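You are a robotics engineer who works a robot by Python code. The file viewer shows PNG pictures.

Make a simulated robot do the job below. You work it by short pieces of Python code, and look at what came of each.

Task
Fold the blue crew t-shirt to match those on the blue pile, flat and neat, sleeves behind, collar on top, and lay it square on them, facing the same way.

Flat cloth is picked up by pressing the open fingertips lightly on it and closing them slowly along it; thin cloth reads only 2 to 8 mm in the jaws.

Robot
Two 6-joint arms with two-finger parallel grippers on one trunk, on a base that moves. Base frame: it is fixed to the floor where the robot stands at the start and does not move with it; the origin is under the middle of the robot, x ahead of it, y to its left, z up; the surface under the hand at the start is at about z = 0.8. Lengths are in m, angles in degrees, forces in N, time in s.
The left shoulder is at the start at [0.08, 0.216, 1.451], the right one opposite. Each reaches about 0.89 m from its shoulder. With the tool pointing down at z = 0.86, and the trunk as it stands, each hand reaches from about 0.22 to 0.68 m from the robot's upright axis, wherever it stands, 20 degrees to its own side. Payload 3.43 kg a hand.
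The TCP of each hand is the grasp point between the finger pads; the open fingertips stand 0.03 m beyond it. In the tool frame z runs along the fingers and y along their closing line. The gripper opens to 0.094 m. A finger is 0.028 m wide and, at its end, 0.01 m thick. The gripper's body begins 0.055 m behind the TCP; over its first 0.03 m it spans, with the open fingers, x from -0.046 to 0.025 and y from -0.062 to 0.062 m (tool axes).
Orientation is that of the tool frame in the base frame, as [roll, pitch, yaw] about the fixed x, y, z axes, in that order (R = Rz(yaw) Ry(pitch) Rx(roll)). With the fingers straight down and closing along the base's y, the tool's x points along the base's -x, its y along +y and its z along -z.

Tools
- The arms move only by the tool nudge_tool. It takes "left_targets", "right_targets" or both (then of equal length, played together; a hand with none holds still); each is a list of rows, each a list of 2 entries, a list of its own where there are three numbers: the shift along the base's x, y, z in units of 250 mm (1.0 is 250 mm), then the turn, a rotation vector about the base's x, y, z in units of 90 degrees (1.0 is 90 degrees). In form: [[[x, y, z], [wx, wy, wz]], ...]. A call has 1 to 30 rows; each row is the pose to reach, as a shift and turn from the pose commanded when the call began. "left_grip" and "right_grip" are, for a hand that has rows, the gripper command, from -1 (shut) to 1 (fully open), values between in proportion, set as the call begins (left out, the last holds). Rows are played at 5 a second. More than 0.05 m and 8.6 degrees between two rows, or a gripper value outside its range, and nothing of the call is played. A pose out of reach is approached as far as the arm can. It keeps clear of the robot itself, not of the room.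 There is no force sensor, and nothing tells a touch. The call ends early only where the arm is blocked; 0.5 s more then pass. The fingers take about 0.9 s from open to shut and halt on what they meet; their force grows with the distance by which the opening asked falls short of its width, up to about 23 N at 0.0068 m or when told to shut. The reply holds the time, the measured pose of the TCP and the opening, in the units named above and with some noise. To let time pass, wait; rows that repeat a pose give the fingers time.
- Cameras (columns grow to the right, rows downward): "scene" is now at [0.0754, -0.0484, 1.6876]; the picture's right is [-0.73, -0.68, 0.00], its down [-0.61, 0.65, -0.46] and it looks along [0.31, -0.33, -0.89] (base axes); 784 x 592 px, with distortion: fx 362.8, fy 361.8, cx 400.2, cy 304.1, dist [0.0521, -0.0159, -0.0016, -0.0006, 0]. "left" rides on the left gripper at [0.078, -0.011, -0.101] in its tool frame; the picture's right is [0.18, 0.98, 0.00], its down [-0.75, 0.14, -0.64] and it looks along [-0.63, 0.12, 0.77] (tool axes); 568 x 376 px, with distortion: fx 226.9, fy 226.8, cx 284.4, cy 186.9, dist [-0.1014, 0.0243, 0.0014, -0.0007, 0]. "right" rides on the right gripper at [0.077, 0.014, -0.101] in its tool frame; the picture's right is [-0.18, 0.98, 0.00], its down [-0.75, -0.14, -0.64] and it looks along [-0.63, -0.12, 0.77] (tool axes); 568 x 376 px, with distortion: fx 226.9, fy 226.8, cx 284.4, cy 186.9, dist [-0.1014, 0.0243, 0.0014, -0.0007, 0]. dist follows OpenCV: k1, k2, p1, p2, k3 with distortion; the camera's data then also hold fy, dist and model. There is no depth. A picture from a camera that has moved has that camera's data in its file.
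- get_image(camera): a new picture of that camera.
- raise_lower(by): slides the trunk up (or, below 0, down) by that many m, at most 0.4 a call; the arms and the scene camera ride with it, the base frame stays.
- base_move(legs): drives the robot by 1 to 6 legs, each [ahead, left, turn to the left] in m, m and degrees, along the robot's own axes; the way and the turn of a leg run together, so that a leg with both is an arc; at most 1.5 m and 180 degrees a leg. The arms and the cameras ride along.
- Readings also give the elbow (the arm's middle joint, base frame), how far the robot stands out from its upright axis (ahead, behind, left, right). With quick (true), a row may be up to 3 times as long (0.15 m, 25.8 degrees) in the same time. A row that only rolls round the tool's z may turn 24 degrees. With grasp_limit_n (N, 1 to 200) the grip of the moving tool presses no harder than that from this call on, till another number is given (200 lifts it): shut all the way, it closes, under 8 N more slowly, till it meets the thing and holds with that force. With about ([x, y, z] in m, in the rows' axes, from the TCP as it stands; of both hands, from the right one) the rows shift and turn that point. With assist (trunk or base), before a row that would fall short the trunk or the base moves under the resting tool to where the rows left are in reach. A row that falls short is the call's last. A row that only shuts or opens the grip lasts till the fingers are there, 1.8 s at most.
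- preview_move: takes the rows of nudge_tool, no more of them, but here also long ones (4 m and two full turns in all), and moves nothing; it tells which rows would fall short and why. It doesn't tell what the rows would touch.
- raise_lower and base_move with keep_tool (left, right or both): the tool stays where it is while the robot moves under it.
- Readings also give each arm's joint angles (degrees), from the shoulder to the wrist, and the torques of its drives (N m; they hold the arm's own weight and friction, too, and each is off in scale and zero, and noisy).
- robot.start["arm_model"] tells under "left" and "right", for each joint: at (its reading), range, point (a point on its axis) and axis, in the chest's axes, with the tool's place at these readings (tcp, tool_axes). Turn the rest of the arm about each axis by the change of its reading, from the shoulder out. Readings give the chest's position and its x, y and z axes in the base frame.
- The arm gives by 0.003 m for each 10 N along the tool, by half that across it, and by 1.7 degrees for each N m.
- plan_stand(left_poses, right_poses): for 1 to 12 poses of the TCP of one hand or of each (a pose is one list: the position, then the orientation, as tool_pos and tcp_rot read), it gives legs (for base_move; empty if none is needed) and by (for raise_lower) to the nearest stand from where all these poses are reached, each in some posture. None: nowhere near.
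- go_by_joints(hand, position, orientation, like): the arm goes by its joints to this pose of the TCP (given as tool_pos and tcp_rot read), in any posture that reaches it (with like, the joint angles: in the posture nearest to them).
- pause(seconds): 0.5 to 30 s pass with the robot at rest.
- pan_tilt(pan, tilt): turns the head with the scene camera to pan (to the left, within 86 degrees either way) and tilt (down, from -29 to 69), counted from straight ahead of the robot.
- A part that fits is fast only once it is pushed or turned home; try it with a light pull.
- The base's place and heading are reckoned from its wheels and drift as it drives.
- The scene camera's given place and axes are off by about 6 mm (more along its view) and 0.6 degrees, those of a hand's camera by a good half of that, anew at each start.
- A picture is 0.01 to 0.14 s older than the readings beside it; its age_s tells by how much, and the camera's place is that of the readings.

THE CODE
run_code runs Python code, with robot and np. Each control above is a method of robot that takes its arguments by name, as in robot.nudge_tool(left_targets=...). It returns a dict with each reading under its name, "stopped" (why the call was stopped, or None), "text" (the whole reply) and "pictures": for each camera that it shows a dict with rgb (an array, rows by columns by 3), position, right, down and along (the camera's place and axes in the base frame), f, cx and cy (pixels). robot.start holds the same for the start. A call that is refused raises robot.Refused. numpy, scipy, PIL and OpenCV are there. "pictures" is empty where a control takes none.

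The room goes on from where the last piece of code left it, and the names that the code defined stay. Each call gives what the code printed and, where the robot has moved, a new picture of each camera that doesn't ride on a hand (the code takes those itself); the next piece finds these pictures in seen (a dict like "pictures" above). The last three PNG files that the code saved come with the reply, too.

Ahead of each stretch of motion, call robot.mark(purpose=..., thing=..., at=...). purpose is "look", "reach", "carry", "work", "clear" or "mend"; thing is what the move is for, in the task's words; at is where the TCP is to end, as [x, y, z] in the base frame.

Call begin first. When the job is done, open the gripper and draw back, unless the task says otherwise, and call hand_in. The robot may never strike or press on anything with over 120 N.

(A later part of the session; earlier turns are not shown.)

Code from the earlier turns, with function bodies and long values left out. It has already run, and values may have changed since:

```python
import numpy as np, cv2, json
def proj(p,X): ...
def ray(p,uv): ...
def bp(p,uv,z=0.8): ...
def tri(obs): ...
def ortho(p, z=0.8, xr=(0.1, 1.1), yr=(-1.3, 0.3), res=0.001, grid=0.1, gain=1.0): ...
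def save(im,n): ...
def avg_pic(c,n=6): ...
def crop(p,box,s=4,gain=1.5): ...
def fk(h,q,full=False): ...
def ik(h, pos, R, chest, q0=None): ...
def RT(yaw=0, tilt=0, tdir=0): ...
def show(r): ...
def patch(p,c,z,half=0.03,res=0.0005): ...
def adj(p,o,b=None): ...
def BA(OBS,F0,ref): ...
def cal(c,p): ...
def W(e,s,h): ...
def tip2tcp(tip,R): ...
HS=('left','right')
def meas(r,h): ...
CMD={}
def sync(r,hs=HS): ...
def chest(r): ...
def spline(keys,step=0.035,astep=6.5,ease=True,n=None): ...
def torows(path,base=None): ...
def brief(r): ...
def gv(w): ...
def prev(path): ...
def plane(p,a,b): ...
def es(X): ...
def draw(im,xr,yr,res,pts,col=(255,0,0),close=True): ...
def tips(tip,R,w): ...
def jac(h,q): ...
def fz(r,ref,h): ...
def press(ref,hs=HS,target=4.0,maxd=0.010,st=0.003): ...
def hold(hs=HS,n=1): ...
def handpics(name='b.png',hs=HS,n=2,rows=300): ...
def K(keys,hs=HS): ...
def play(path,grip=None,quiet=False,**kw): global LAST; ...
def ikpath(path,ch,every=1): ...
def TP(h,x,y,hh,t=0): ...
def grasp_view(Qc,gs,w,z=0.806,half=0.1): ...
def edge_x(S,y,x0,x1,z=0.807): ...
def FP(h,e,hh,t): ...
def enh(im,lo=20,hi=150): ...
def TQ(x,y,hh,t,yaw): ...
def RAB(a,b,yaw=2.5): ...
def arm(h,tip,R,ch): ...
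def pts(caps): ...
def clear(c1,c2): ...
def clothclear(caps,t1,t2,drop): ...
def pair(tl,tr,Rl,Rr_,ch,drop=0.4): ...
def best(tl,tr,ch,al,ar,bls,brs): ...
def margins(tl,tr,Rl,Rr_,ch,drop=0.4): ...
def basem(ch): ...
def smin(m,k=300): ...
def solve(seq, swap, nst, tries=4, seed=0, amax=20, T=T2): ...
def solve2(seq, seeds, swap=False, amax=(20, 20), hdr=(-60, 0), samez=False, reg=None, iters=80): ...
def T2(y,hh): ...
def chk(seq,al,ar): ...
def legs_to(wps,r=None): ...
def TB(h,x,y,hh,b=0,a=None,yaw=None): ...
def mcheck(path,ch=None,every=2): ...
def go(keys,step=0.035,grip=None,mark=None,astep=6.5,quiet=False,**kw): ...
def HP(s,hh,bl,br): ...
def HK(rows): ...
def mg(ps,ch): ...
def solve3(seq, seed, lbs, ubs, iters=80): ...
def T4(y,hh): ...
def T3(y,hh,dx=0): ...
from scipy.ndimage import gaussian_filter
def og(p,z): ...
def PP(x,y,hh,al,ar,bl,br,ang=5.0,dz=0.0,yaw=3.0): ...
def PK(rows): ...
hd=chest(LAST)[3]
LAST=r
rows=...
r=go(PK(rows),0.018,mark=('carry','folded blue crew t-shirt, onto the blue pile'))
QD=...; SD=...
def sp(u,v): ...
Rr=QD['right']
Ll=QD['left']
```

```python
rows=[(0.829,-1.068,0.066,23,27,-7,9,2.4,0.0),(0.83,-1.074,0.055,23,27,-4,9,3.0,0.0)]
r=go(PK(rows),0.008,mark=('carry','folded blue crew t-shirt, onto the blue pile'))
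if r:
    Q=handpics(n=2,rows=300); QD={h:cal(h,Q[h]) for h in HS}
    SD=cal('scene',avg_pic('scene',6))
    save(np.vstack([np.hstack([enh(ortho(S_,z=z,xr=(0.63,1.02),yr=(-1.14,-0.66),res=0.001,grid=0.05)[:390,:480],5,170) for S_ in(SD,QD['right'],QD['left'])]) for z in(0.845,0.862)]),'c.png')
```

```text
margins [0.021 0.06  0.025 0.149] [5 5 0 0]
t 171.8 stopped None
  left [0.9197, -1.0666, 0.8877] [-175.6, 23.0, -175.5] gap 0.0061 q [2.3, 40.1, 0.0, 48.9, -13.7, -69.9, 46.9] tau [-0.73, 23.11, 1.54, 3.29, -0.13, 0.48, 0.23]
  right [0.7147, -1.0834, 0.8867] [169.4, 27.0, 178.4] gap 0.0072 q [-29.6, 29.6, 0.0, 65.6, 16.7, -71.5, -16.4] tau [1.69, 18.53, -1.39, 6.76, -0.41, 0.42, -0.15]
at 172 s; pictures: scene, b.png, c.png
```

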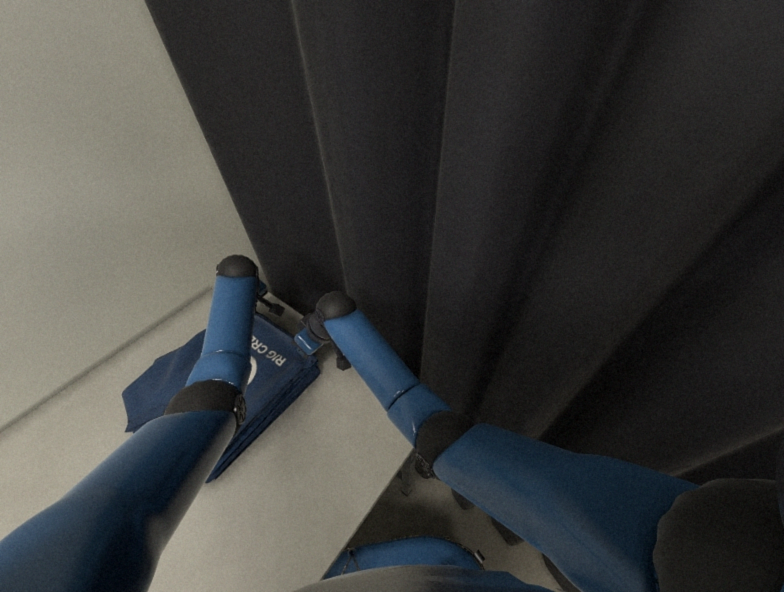

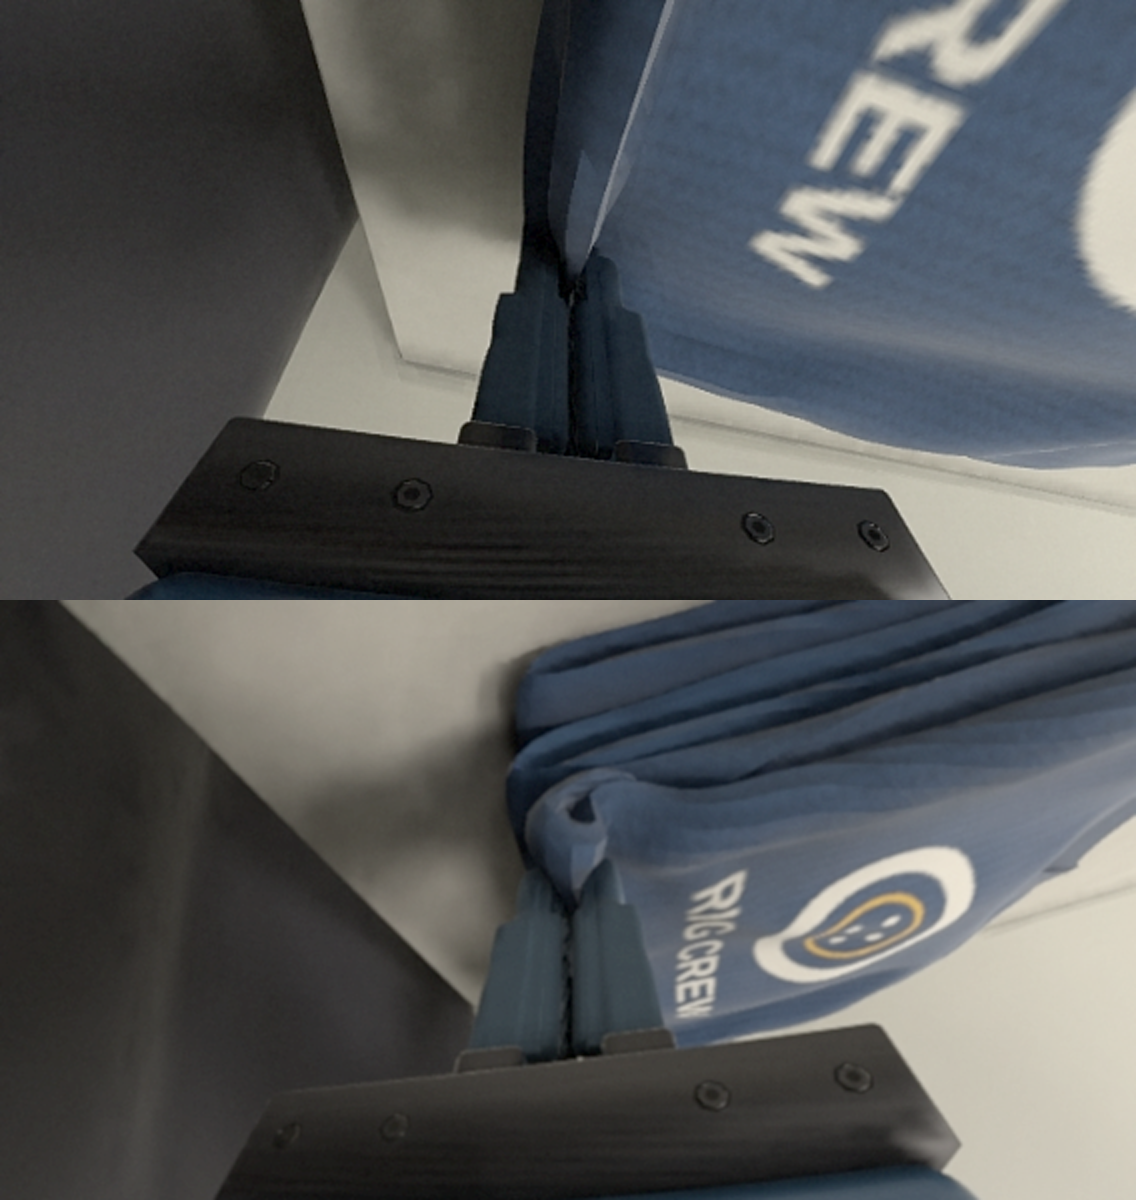

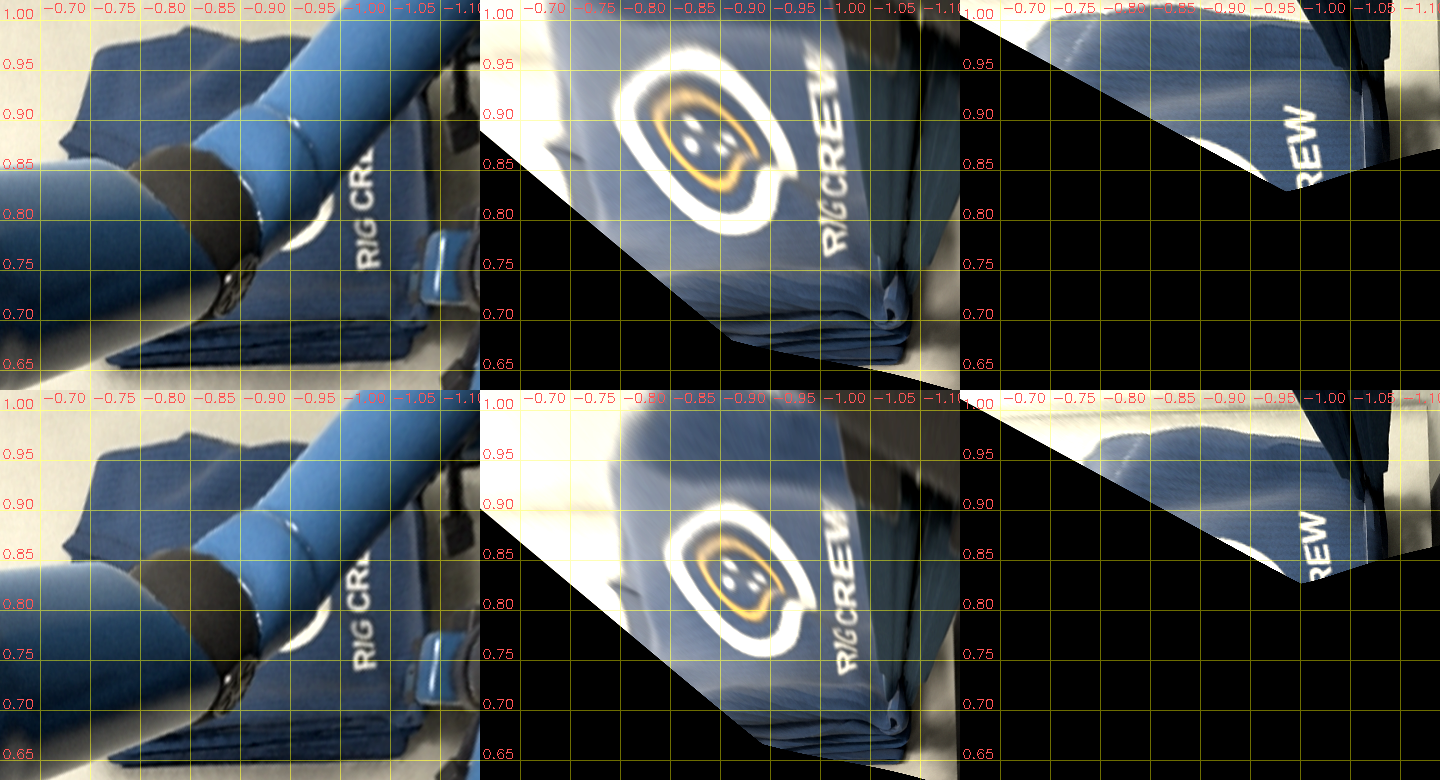

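```python
robot.mark(purpose="clear",thing="folded blue crew t-shirt",at=[0.72,-1.09,0.98])
r=play({h:[(CMD[h][0]+[0,0,0.006],CMD[h][1])] for h in HS},grip=0.036)
Q=handpics('a.png',n=1)
rows=[(0.831,-1.095,0.063,23,27,-16,-3,3.0,0.0),(0.832,-1.115,0.066,23,27,-25,-13,3.0,0.0),(0.83,-1.115,0.10,22,25,-27,-14,3.0,0.0),(0.81,-1.09,0.16,20,22,-24,-10,3.0,0.0)]
r=go(PK(rows),0.014)
if r:
    Q=handpics(n=3,rows=300); QD={h:cal(h,Q[h]) for h in HS}
    SD=cal('scene',avg_pic('scene',6))
    save(np.vstack([np.hstack([enh(ortho(S_,z=z,xr=(0.63,1.02),yr=(-1.14,-0.66),res=0.001,grid=0.05)[:390,:480],5,170) for S_ in(SD,QD['right'],QD['left'])]) for z in(0.85,0.865)]),'c.png')
```

```text
t 172.8 stopped None
  left [0.9204, -1.0676, 0.8913] [-175.6, 23.0, -175.5] gap 0.0364 q [2.2, 40.0, 0.0, 49.9, -13.7, -70.7, 46.7] tau [-0.41, 23.67, 1.5, 4.55, -0.19, 0.3, 0.18]
  right [0.7141, -1.0843, 0.8901] [169.8, 26.6, 178.6] gap 0.0364 q [-29.6, 29.5, 0.0, 66.6, 16.1, -72.7, -16.0] tau [0.23, 20.99, -1.33, 8.39, 0.19, 0.83, -0.04]
margins [0.026 0.064 0.021 0.149] [ 0  0 12  3]
t 175.8 stopped None
  left [0.9012, -1.0735, 0.9886] [-154.6, 18.1, -168.8] gap 0.0364 q [6.3, 31.9, 0.0, 79.7, 4.6, -81.0, 44.4] tau [-0.22, 21.67, 1.49, 4.6, 0.28, 0.44, 0.2]
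  right [0.6966, -1.091, 0.9903] [-169.3, 21.7, -173.1] gap 0.0364 q [-35.6, 29.8, 0.0, 85.6, -5.2, -91.8, -13.4] tau [0.14, 20.34, -1.29, 7.95, -0.14, 0.73, -0.08]
at 176 s; pictures: scene, a.png, b.png, c.png
```

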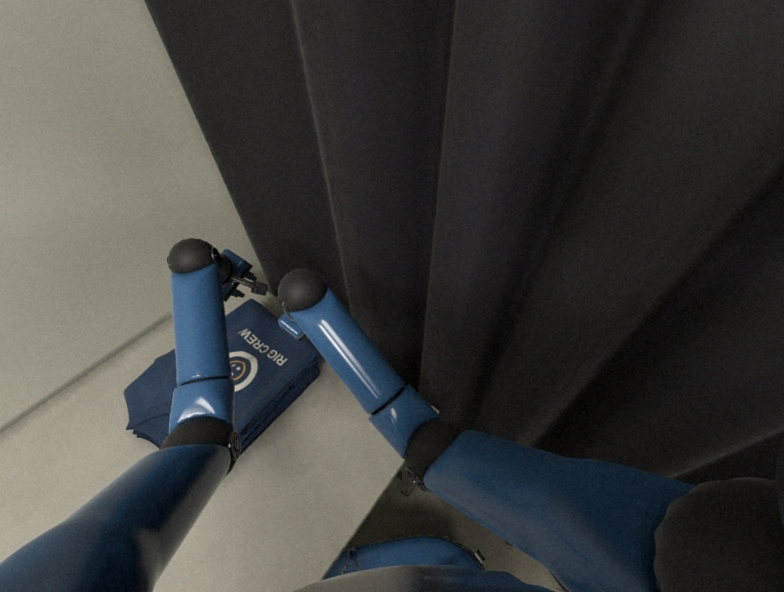

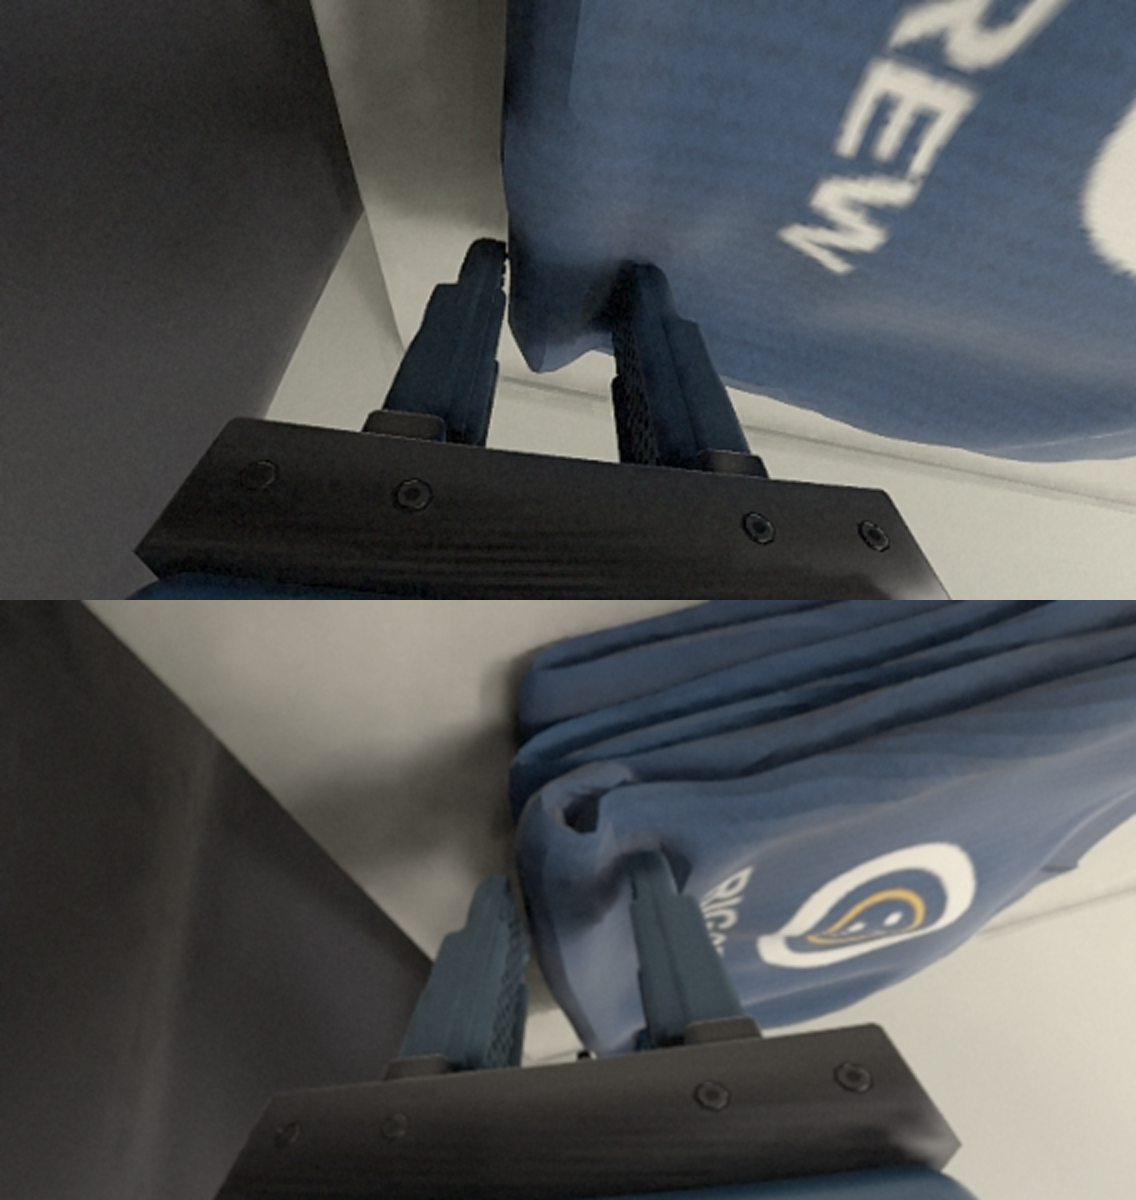

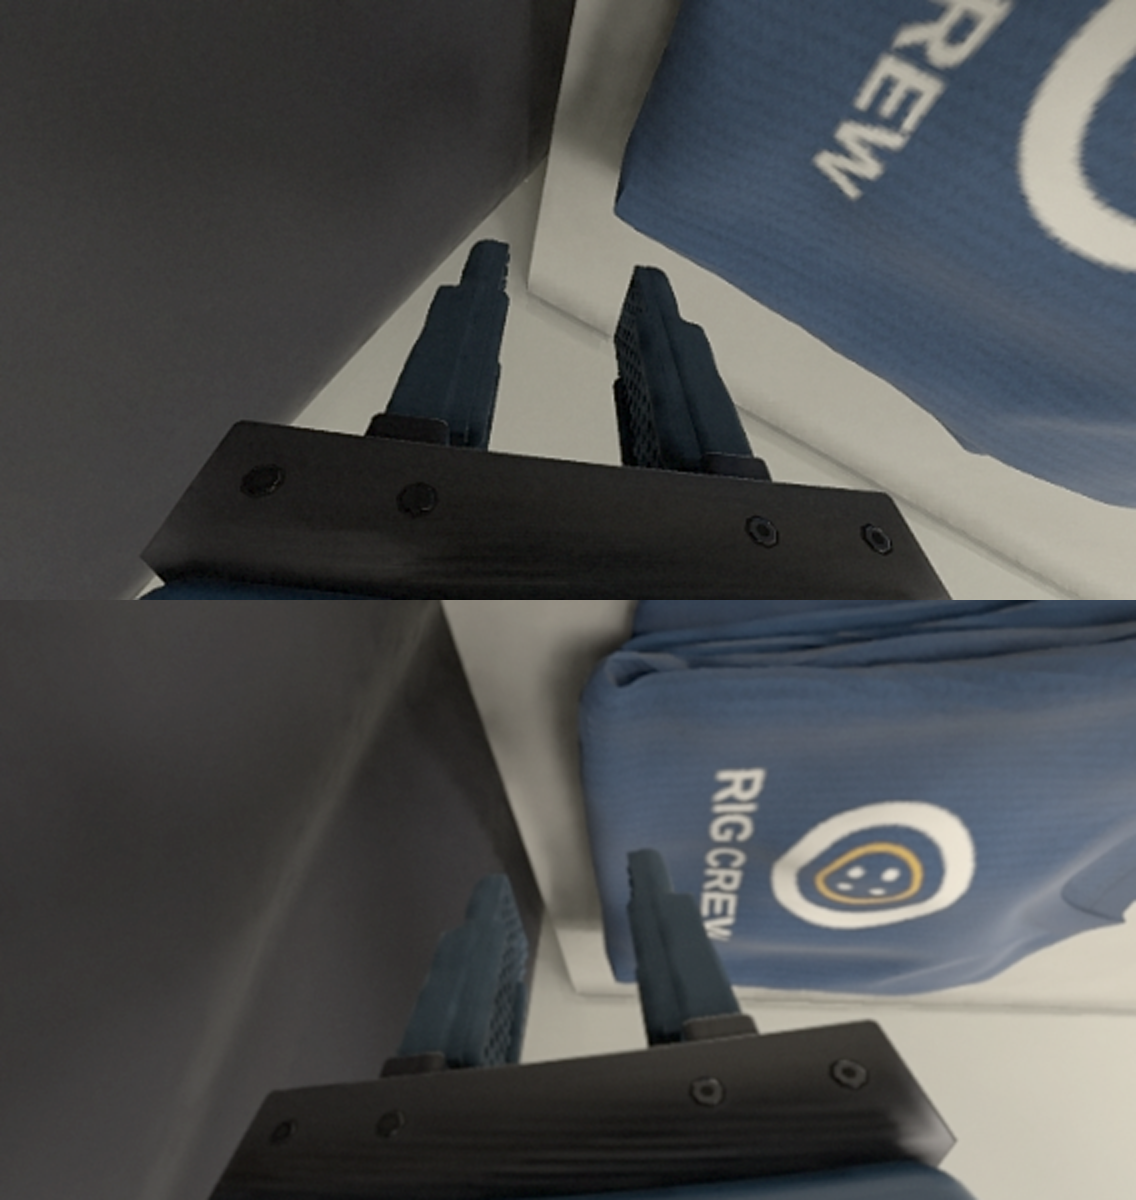

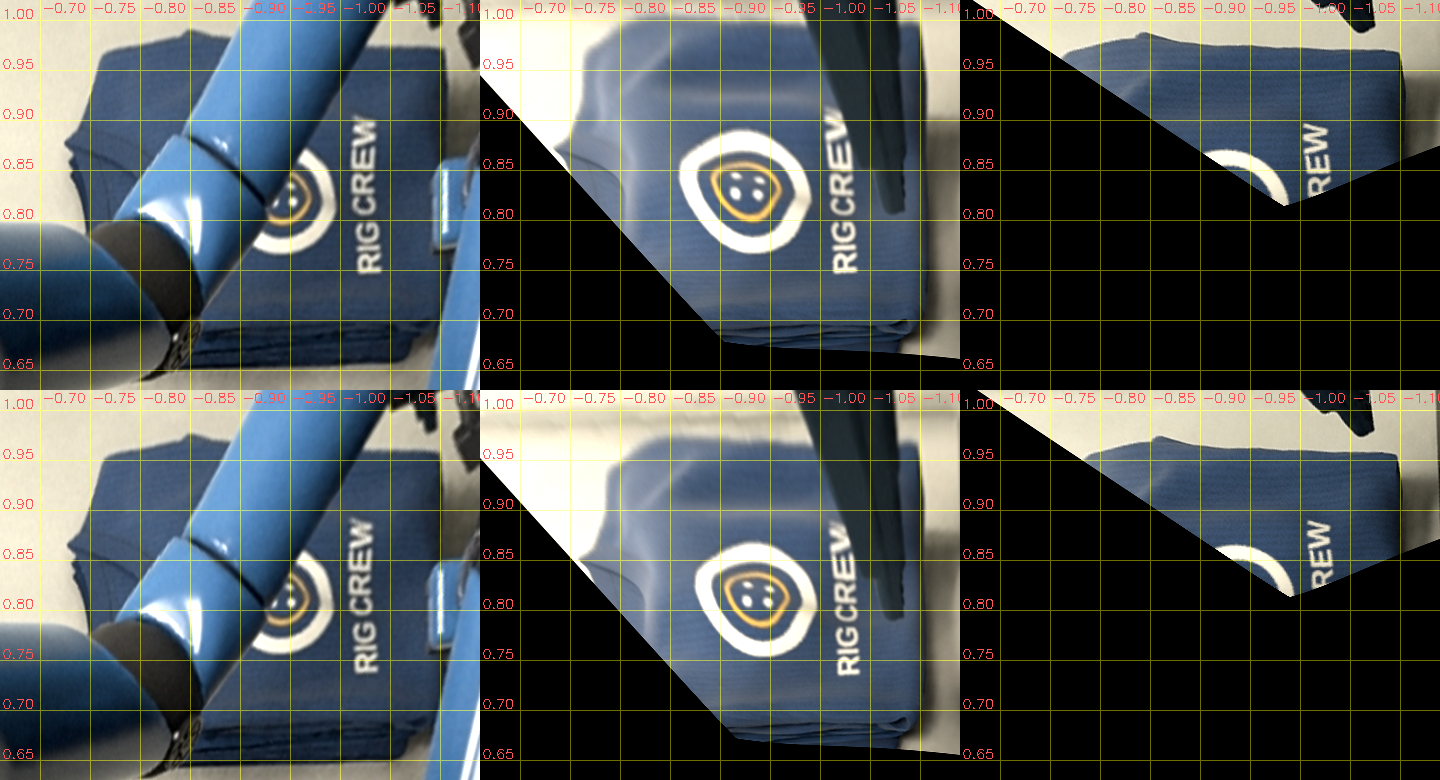

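```python
keys={'left':[TB('left',0.86,-0.86,0.20,-30,20,-5),TB('left',0.76,-0.60,0.16,-25,18,-25)],'right':[TB('right',0.66,-1.05,0.15,-5,20,3),TB('right',0.60,-1.0,0.12,5,18,8)]}
r=go(keys,0.04,grip=0.094,mark=('clear','folded blue crew t-shirt'))
if r:
    Q=handpics(n=5,rows=300); QE={h:cal(h,Q[h]) for h in HS}
    SE=cal('scene',avg_pic('scene',12))
    save(cv2.resize(enh(SE['rgb'][280:500,100:350],5,150),None,fx=5,fy=5,interpolation=cv2.INTER_CUBIC),'a.png')
    save(enh(ortho(SE,z=0.85,xr=(0.63,1.02),yr=(-1.14,-0.66),res=0.0005,grid=0.05),5,170),'c.png')
```

```text
margins [-0.04   0.07   0.021  0.113] [14 14  0  9]
left hand would fall short: row 11, 12, 13, 14, 15 (row 11: joint 5 at its end (1 is at the shoulder); short by 0.02 m and 2.0 degrees; the last pose is in reach with the trunk moved by 0.1 m; with assist the robot looks for a place from which the rows are in reach)
at 176 s; pictures: scene
```

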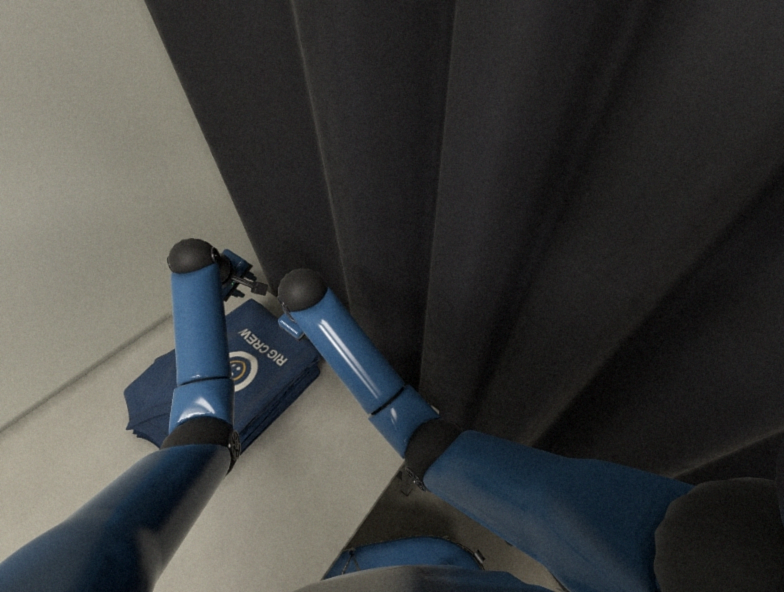

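```python
keys={'left':[TB('left',0.89,-0.86,0.16,-18,22,-5),TB('left',0.85,-0.62,0.11,-8,24,-25)],'right':[TB('right',0.66,-1.05,0.15,-5,20,3),TB('right',0.60,-1.0,0.12,5,18,8)]}
r=go(keys,0.04,grip=0.094,mark=('clear','folded blue crew t-shirt'))
if r:
    Q=handpics(n=5,rows=300); QE={h:cal(h,Q[h]) for h in HS}
    SE=cal('scene',avg_pic('scene',12))
    save(cv2.resize(enh(SE['rgb'][280:500,100:350],5,150),None,fx=5,fy=5,interpolation=cv2.INTER_CUBIC),'a.png')
    save(enh(ortho(SE,z=0.85,xr=(0.63,1.02),yr=(-1.14,-0.66),res=0.0005,grid=0.05),5,170),'c.png')
```

```text
margins [0.063 0.07  0.023 0.149] [13 13  0  7]
t 179.1 stopped None
  left [0.8407, -0.6117, 0.9401] [-171.2, 23.6, 158.6] gap 0.0936 q [61.8, 9.3, 0.0, 106.8, 22.4, -102.4, -34.5] tau [-0.97, 14.06, 1.53, 4.29, 0.56, 0.25, 0.23]
  right [0.5908, -1.0034, 0.9516] [175.0, 17.7, -173.6] gap 0.0936 q [-38.6, 14.6, 0.0, 103.4, 8.4, -101.4, -8.6] tau [0.48, 16.63, -1.37, 7.37, 0.06, 0.61, -0.08]
at 179 s; pictures: scene, b.png, a.png, c.png
```

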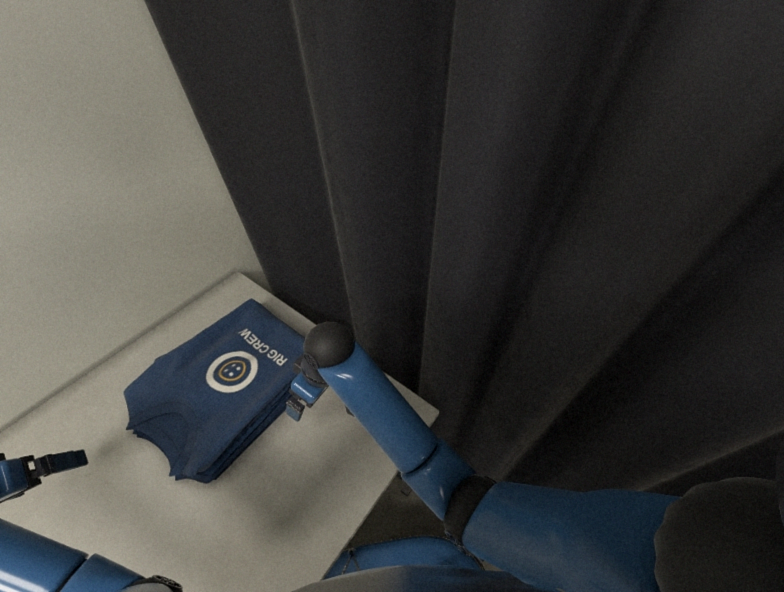

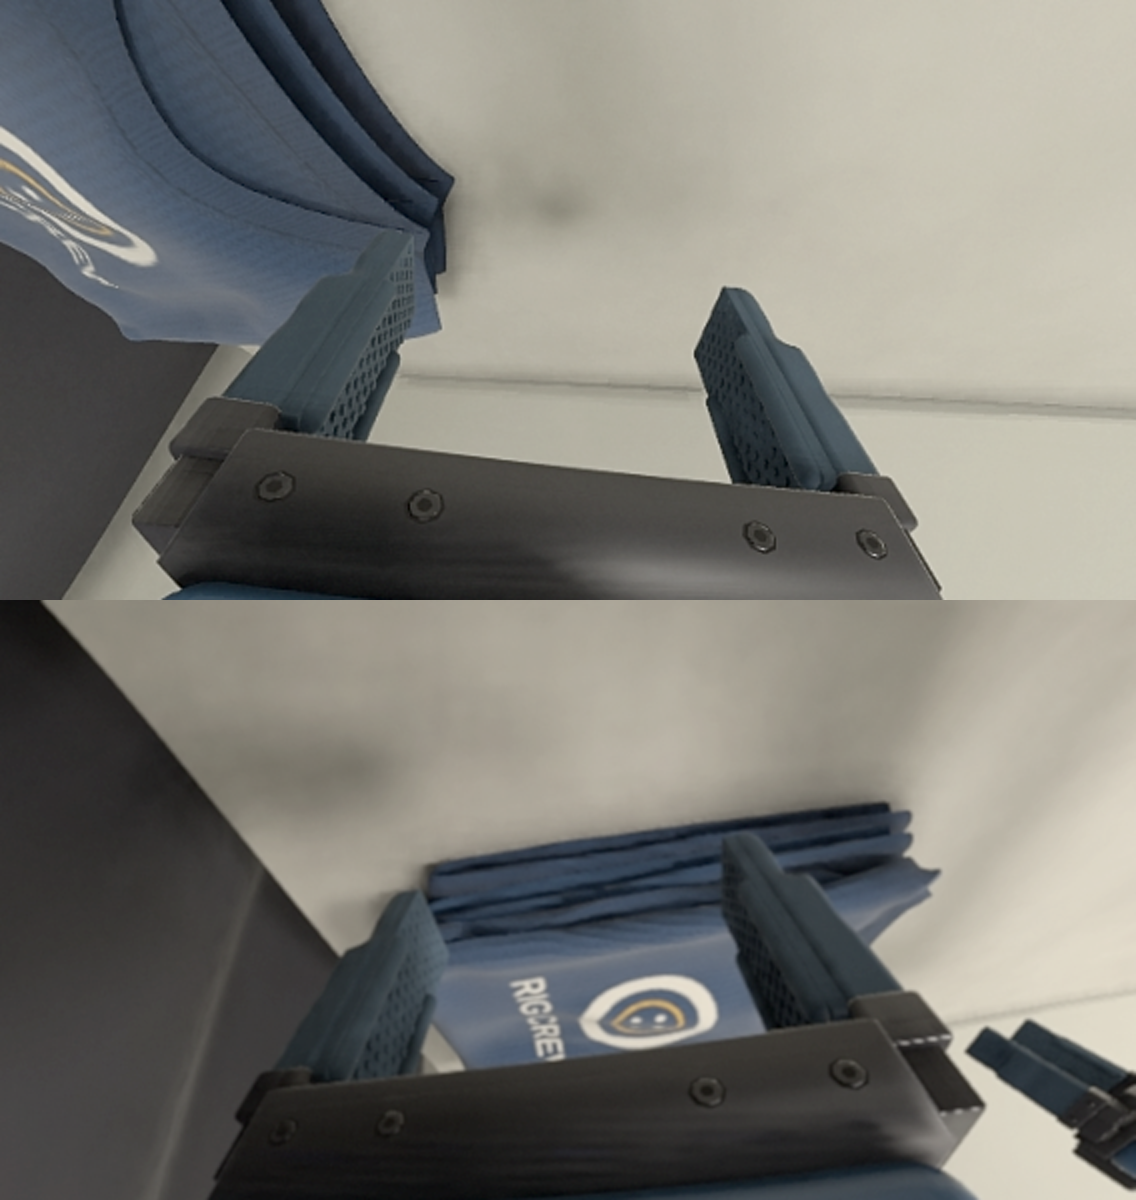

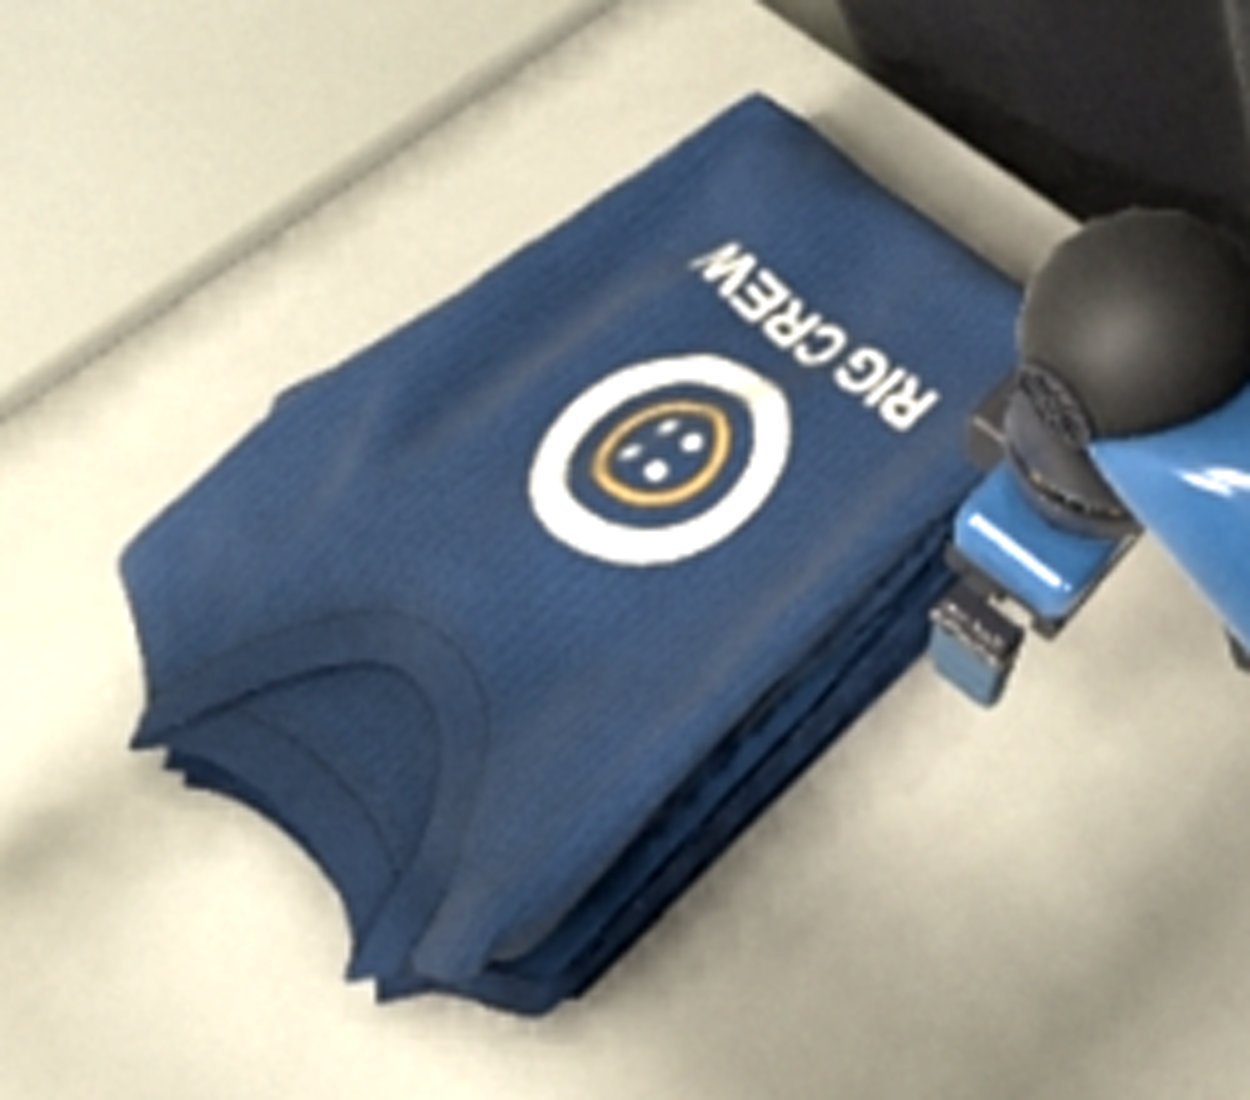

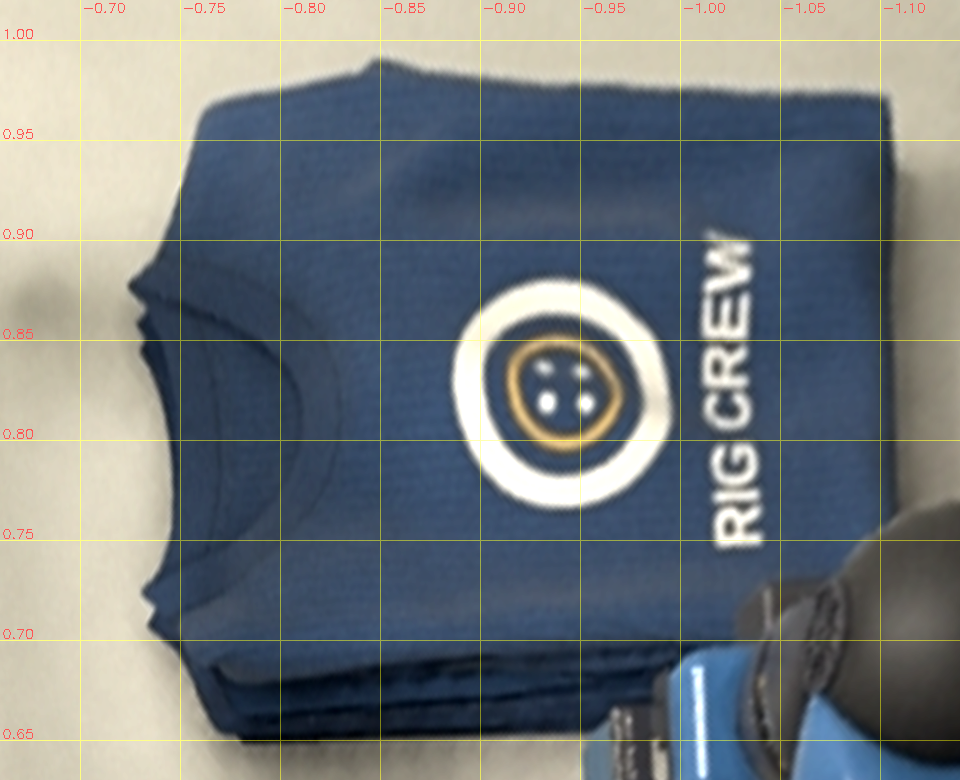

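```python
def se(u,v): return (100+u/5-0.4,280+v/5-0.4)
def hp(u,v,second=False): return (u/2-0.25,(v-(600 if second else 0))/2-0.25)
pts_={'logo':[(SE,se(660,447)),(QD['right'],hp(867,880,1)),(QE['right'],hp(648,1022,1))],
'R':[(SE,se(938,397)),(QD['right'],hp(718,770,1)),(QE['right'],hp(513,980,1))],
'W':[(SE,se(720,255)),(QD['left'],hp(835,180))],
'bump':[(SE,se(285,392)),(QD['left'],hp(972,452))],
'far fold corner':[(SE,se(757,93)),(QD['left'],hp(617,213))],
'far collar tip':[(SE,se(130,747)),(QD['right'],hp(1125,920,1)),(QE['left'],hp(428,231))],
'near collar tip':[(SE,se(347,978)),(QE['right'],hp(940,871,1))],
'far shoulder':[(SE,se(120,560)),(QE['left'],hp(440,329))],
'neck':[(SE,se(400,672)),(QE['left'],hp(150,120))]}
for k,o in pts_.items():
    X,e=tri(o); print(k,X.round(3),np.abs(e).max())
save(cv2.resize(enh(QE['right']['rgb'][85:240,195:490],10,170),None,fx=5,fy=5,interpolation=cv2.INTER_CUBIC),'a.png')
save(cv2.resize(enh(QE['left']['rgb'][0:190,0:250],10,170),None,fx=5,fy=5,interpolation=cv2.INTER_CUBIC),'b.png')
```

```text
logo [ 0.814 -0.94   0.867] 0.9
R [ 0.743 -1.038  0.857] 0.5
W [ 0.883 -1.021  0.87 ] 2.9
bump [ 0.979 -0.851  0.86 ] 0.5
far fold corner [ 0.929 -1.089  0.895] 0.5
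far collar tip [ 0.881 -0.722  0.843] 0.8
near collar tip [ 0.723 -0.726  0.835] 5.9
far shoulder [ 0.966 -0.762  0.847] 0.0
neck [ 0.796 -0.809  0.867] 12.9
at 179 s; pictures: a.png, b.png
```

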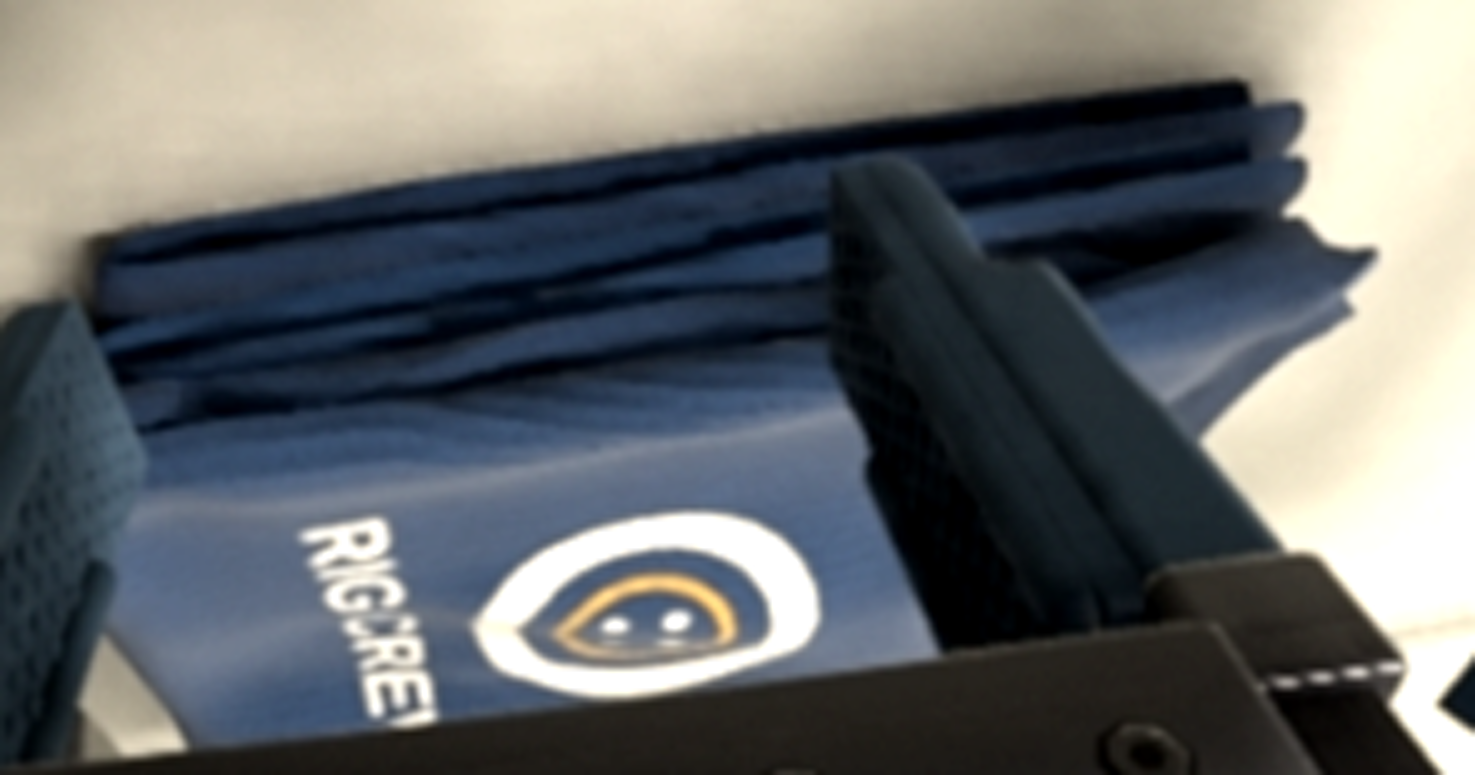

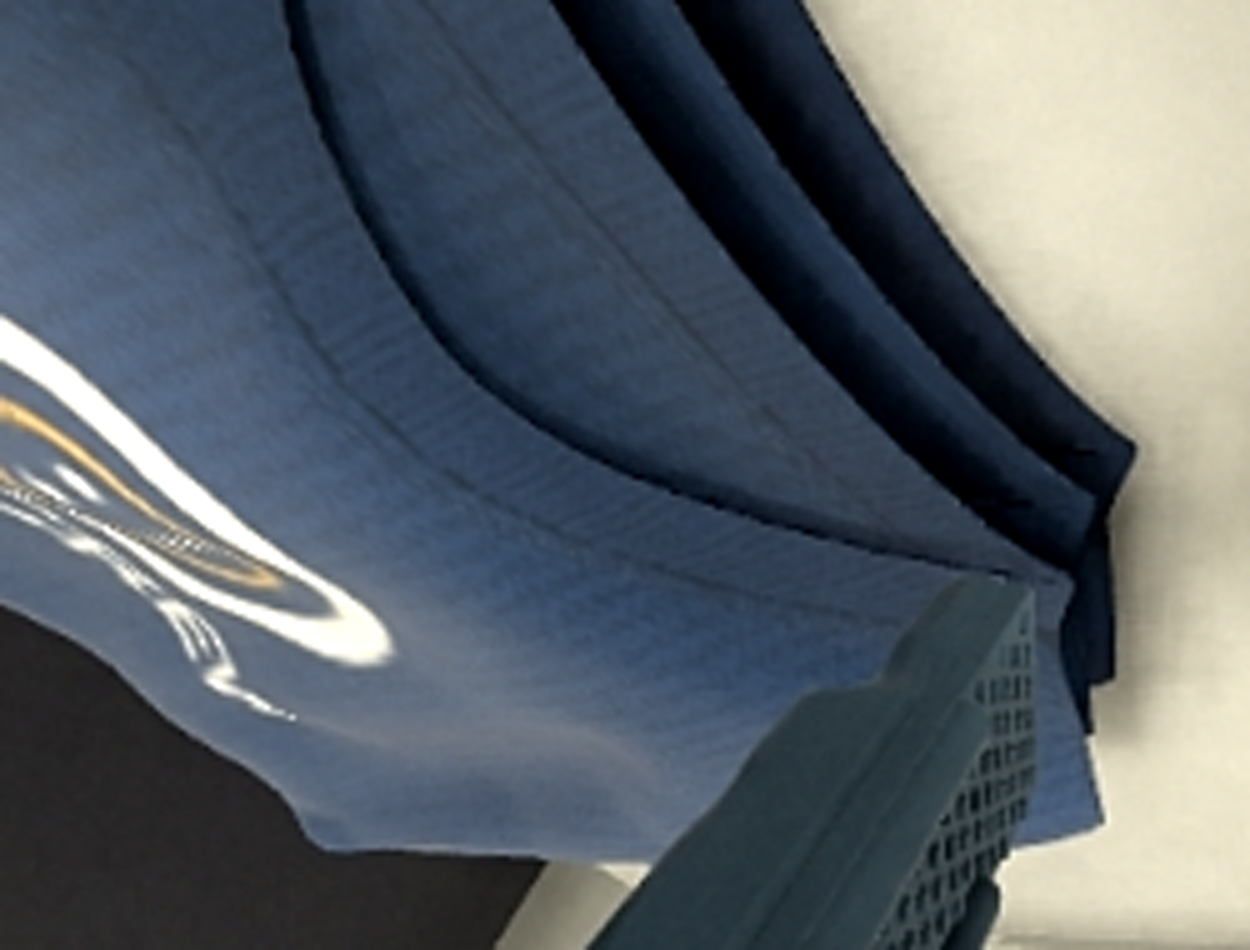

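```python
for k,o in {'far fold corner':[(SE,se(757,93)),(QD['left'],hp(617,213)),(QD['right'],hp(617,980,1))],
 'far fold corner b':[(QD['left'],hp(617,213)),(QD['right'],hp(617,980,1))],
 'logo top':[(SE,se(572,540)),(QD['right'],hp(973,855,1))],
 'logo bottom':[(SE,se(770,383)),(QD['right'],hp(771,876,1)),(QE['right'],hp(580,1020,1))],
 'W':[(SE,se(740,243)),(QD['left'],hp(814,162))]}.items():
    X,e=tri(o); print(k,X.round(3),np.abs(e).max())
# sweep of heights: agreement of the print's outline between the scene and the right camera
zs=np.arange(0.84,0.895,0.002); xr=(0.72,0.92); yr=(-1.06,-0.86)
def wm(p,z):
    im=ortho(p,z,xr,yr,0.001,0)[:200,:200].astype(np.float32)[...,0]; return gaussian_filter(np.clip((im-np.percentile(im,40))/(np.percentile(im,97)-np.percentile(im,40)),0,1),1.2)
C=[];Wt=[]
for z in zs:
    a,b,c=wm(SE,z),wm(QD['right'],z),wm(QE['right'],z); C.append(gaussian_filter((a-b)**2,9)); Wt.append(gaussian_filter(a,6))
Zm=zs[np.argmin(C,0)]; m=np.mean(Wt,0)>0.15
np.set_printoptions(linewidth=200); print(np.where(m,((Zm-0.831)*1000).round(),0).astype(int)[10::15,10::15])
```

```text
far fold corner [ 0.948 -1.095  0.873] 1.6
far fold corner b [ 0.949 -1.094  0.872] 0.7
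logo top [ 0.8   -0.887  0.865] 5.3
logo bottom [ 0.813 -0.994  0.859] 3.8
W [ 0.881 -1.031  0.87 ] 2.7
[[ 0  0  0  0  0  0  0  0  0  0  0  0  0]
 [ 0  0  0  0  0  0  0  0  0  0 59  0  0]
 [ 0  0  0  0 63 63  0  0  0  0 63  0  0]
 [ 0  0 63 63 63 63 63 63  0  0 29  0  0]
 [ 0  0 37 35 31 27 27 31  0 25 21  0  0]
 [ 0 43 39 37 33 31 31 31 29 23 19  0  0]
 [ 0 43 43 41 37 35 35 31 29 23 19  0  0]
 [ 0 43 43 41 41 37 35 33 31 27 21  0  0]
 [ 0 41 39 39 39 31 33 33 33  0 25 25  0]
 [ 0  0 35 35 23 25 27 29  0  0 25 25  0]
 [ 0  0 33 33 23 25 27 27  0  0 25 27  0]
 [ 0  0  0  0  9 25  0  0  0  0 27 27  0]
 [ 0  0  0  0  0  0  0  0  0  0  9  0  0]]
at 179 s; pictures: none, as the robot has not moved
```

```python
from PIL import Image
import numpy as np
ims={}
for cam in ['scene','left','right']:
    r=robot.get_image(camera=cam)
    p=r['pictures'][cam]
    ims[cam]=p
    im=Image.fromarray(np.asarray(p['rgb']).astype(np.uint8))
    im=im.resize((im.width*2,im.height*2),Image.LANCZOS)
    im.save(f'/tmp/final_{cam}.png')
print(r['text'][:1500])
```

```text
taken
at 179 s; pictures: final_scene.png, final_left.png, final_right.png
```

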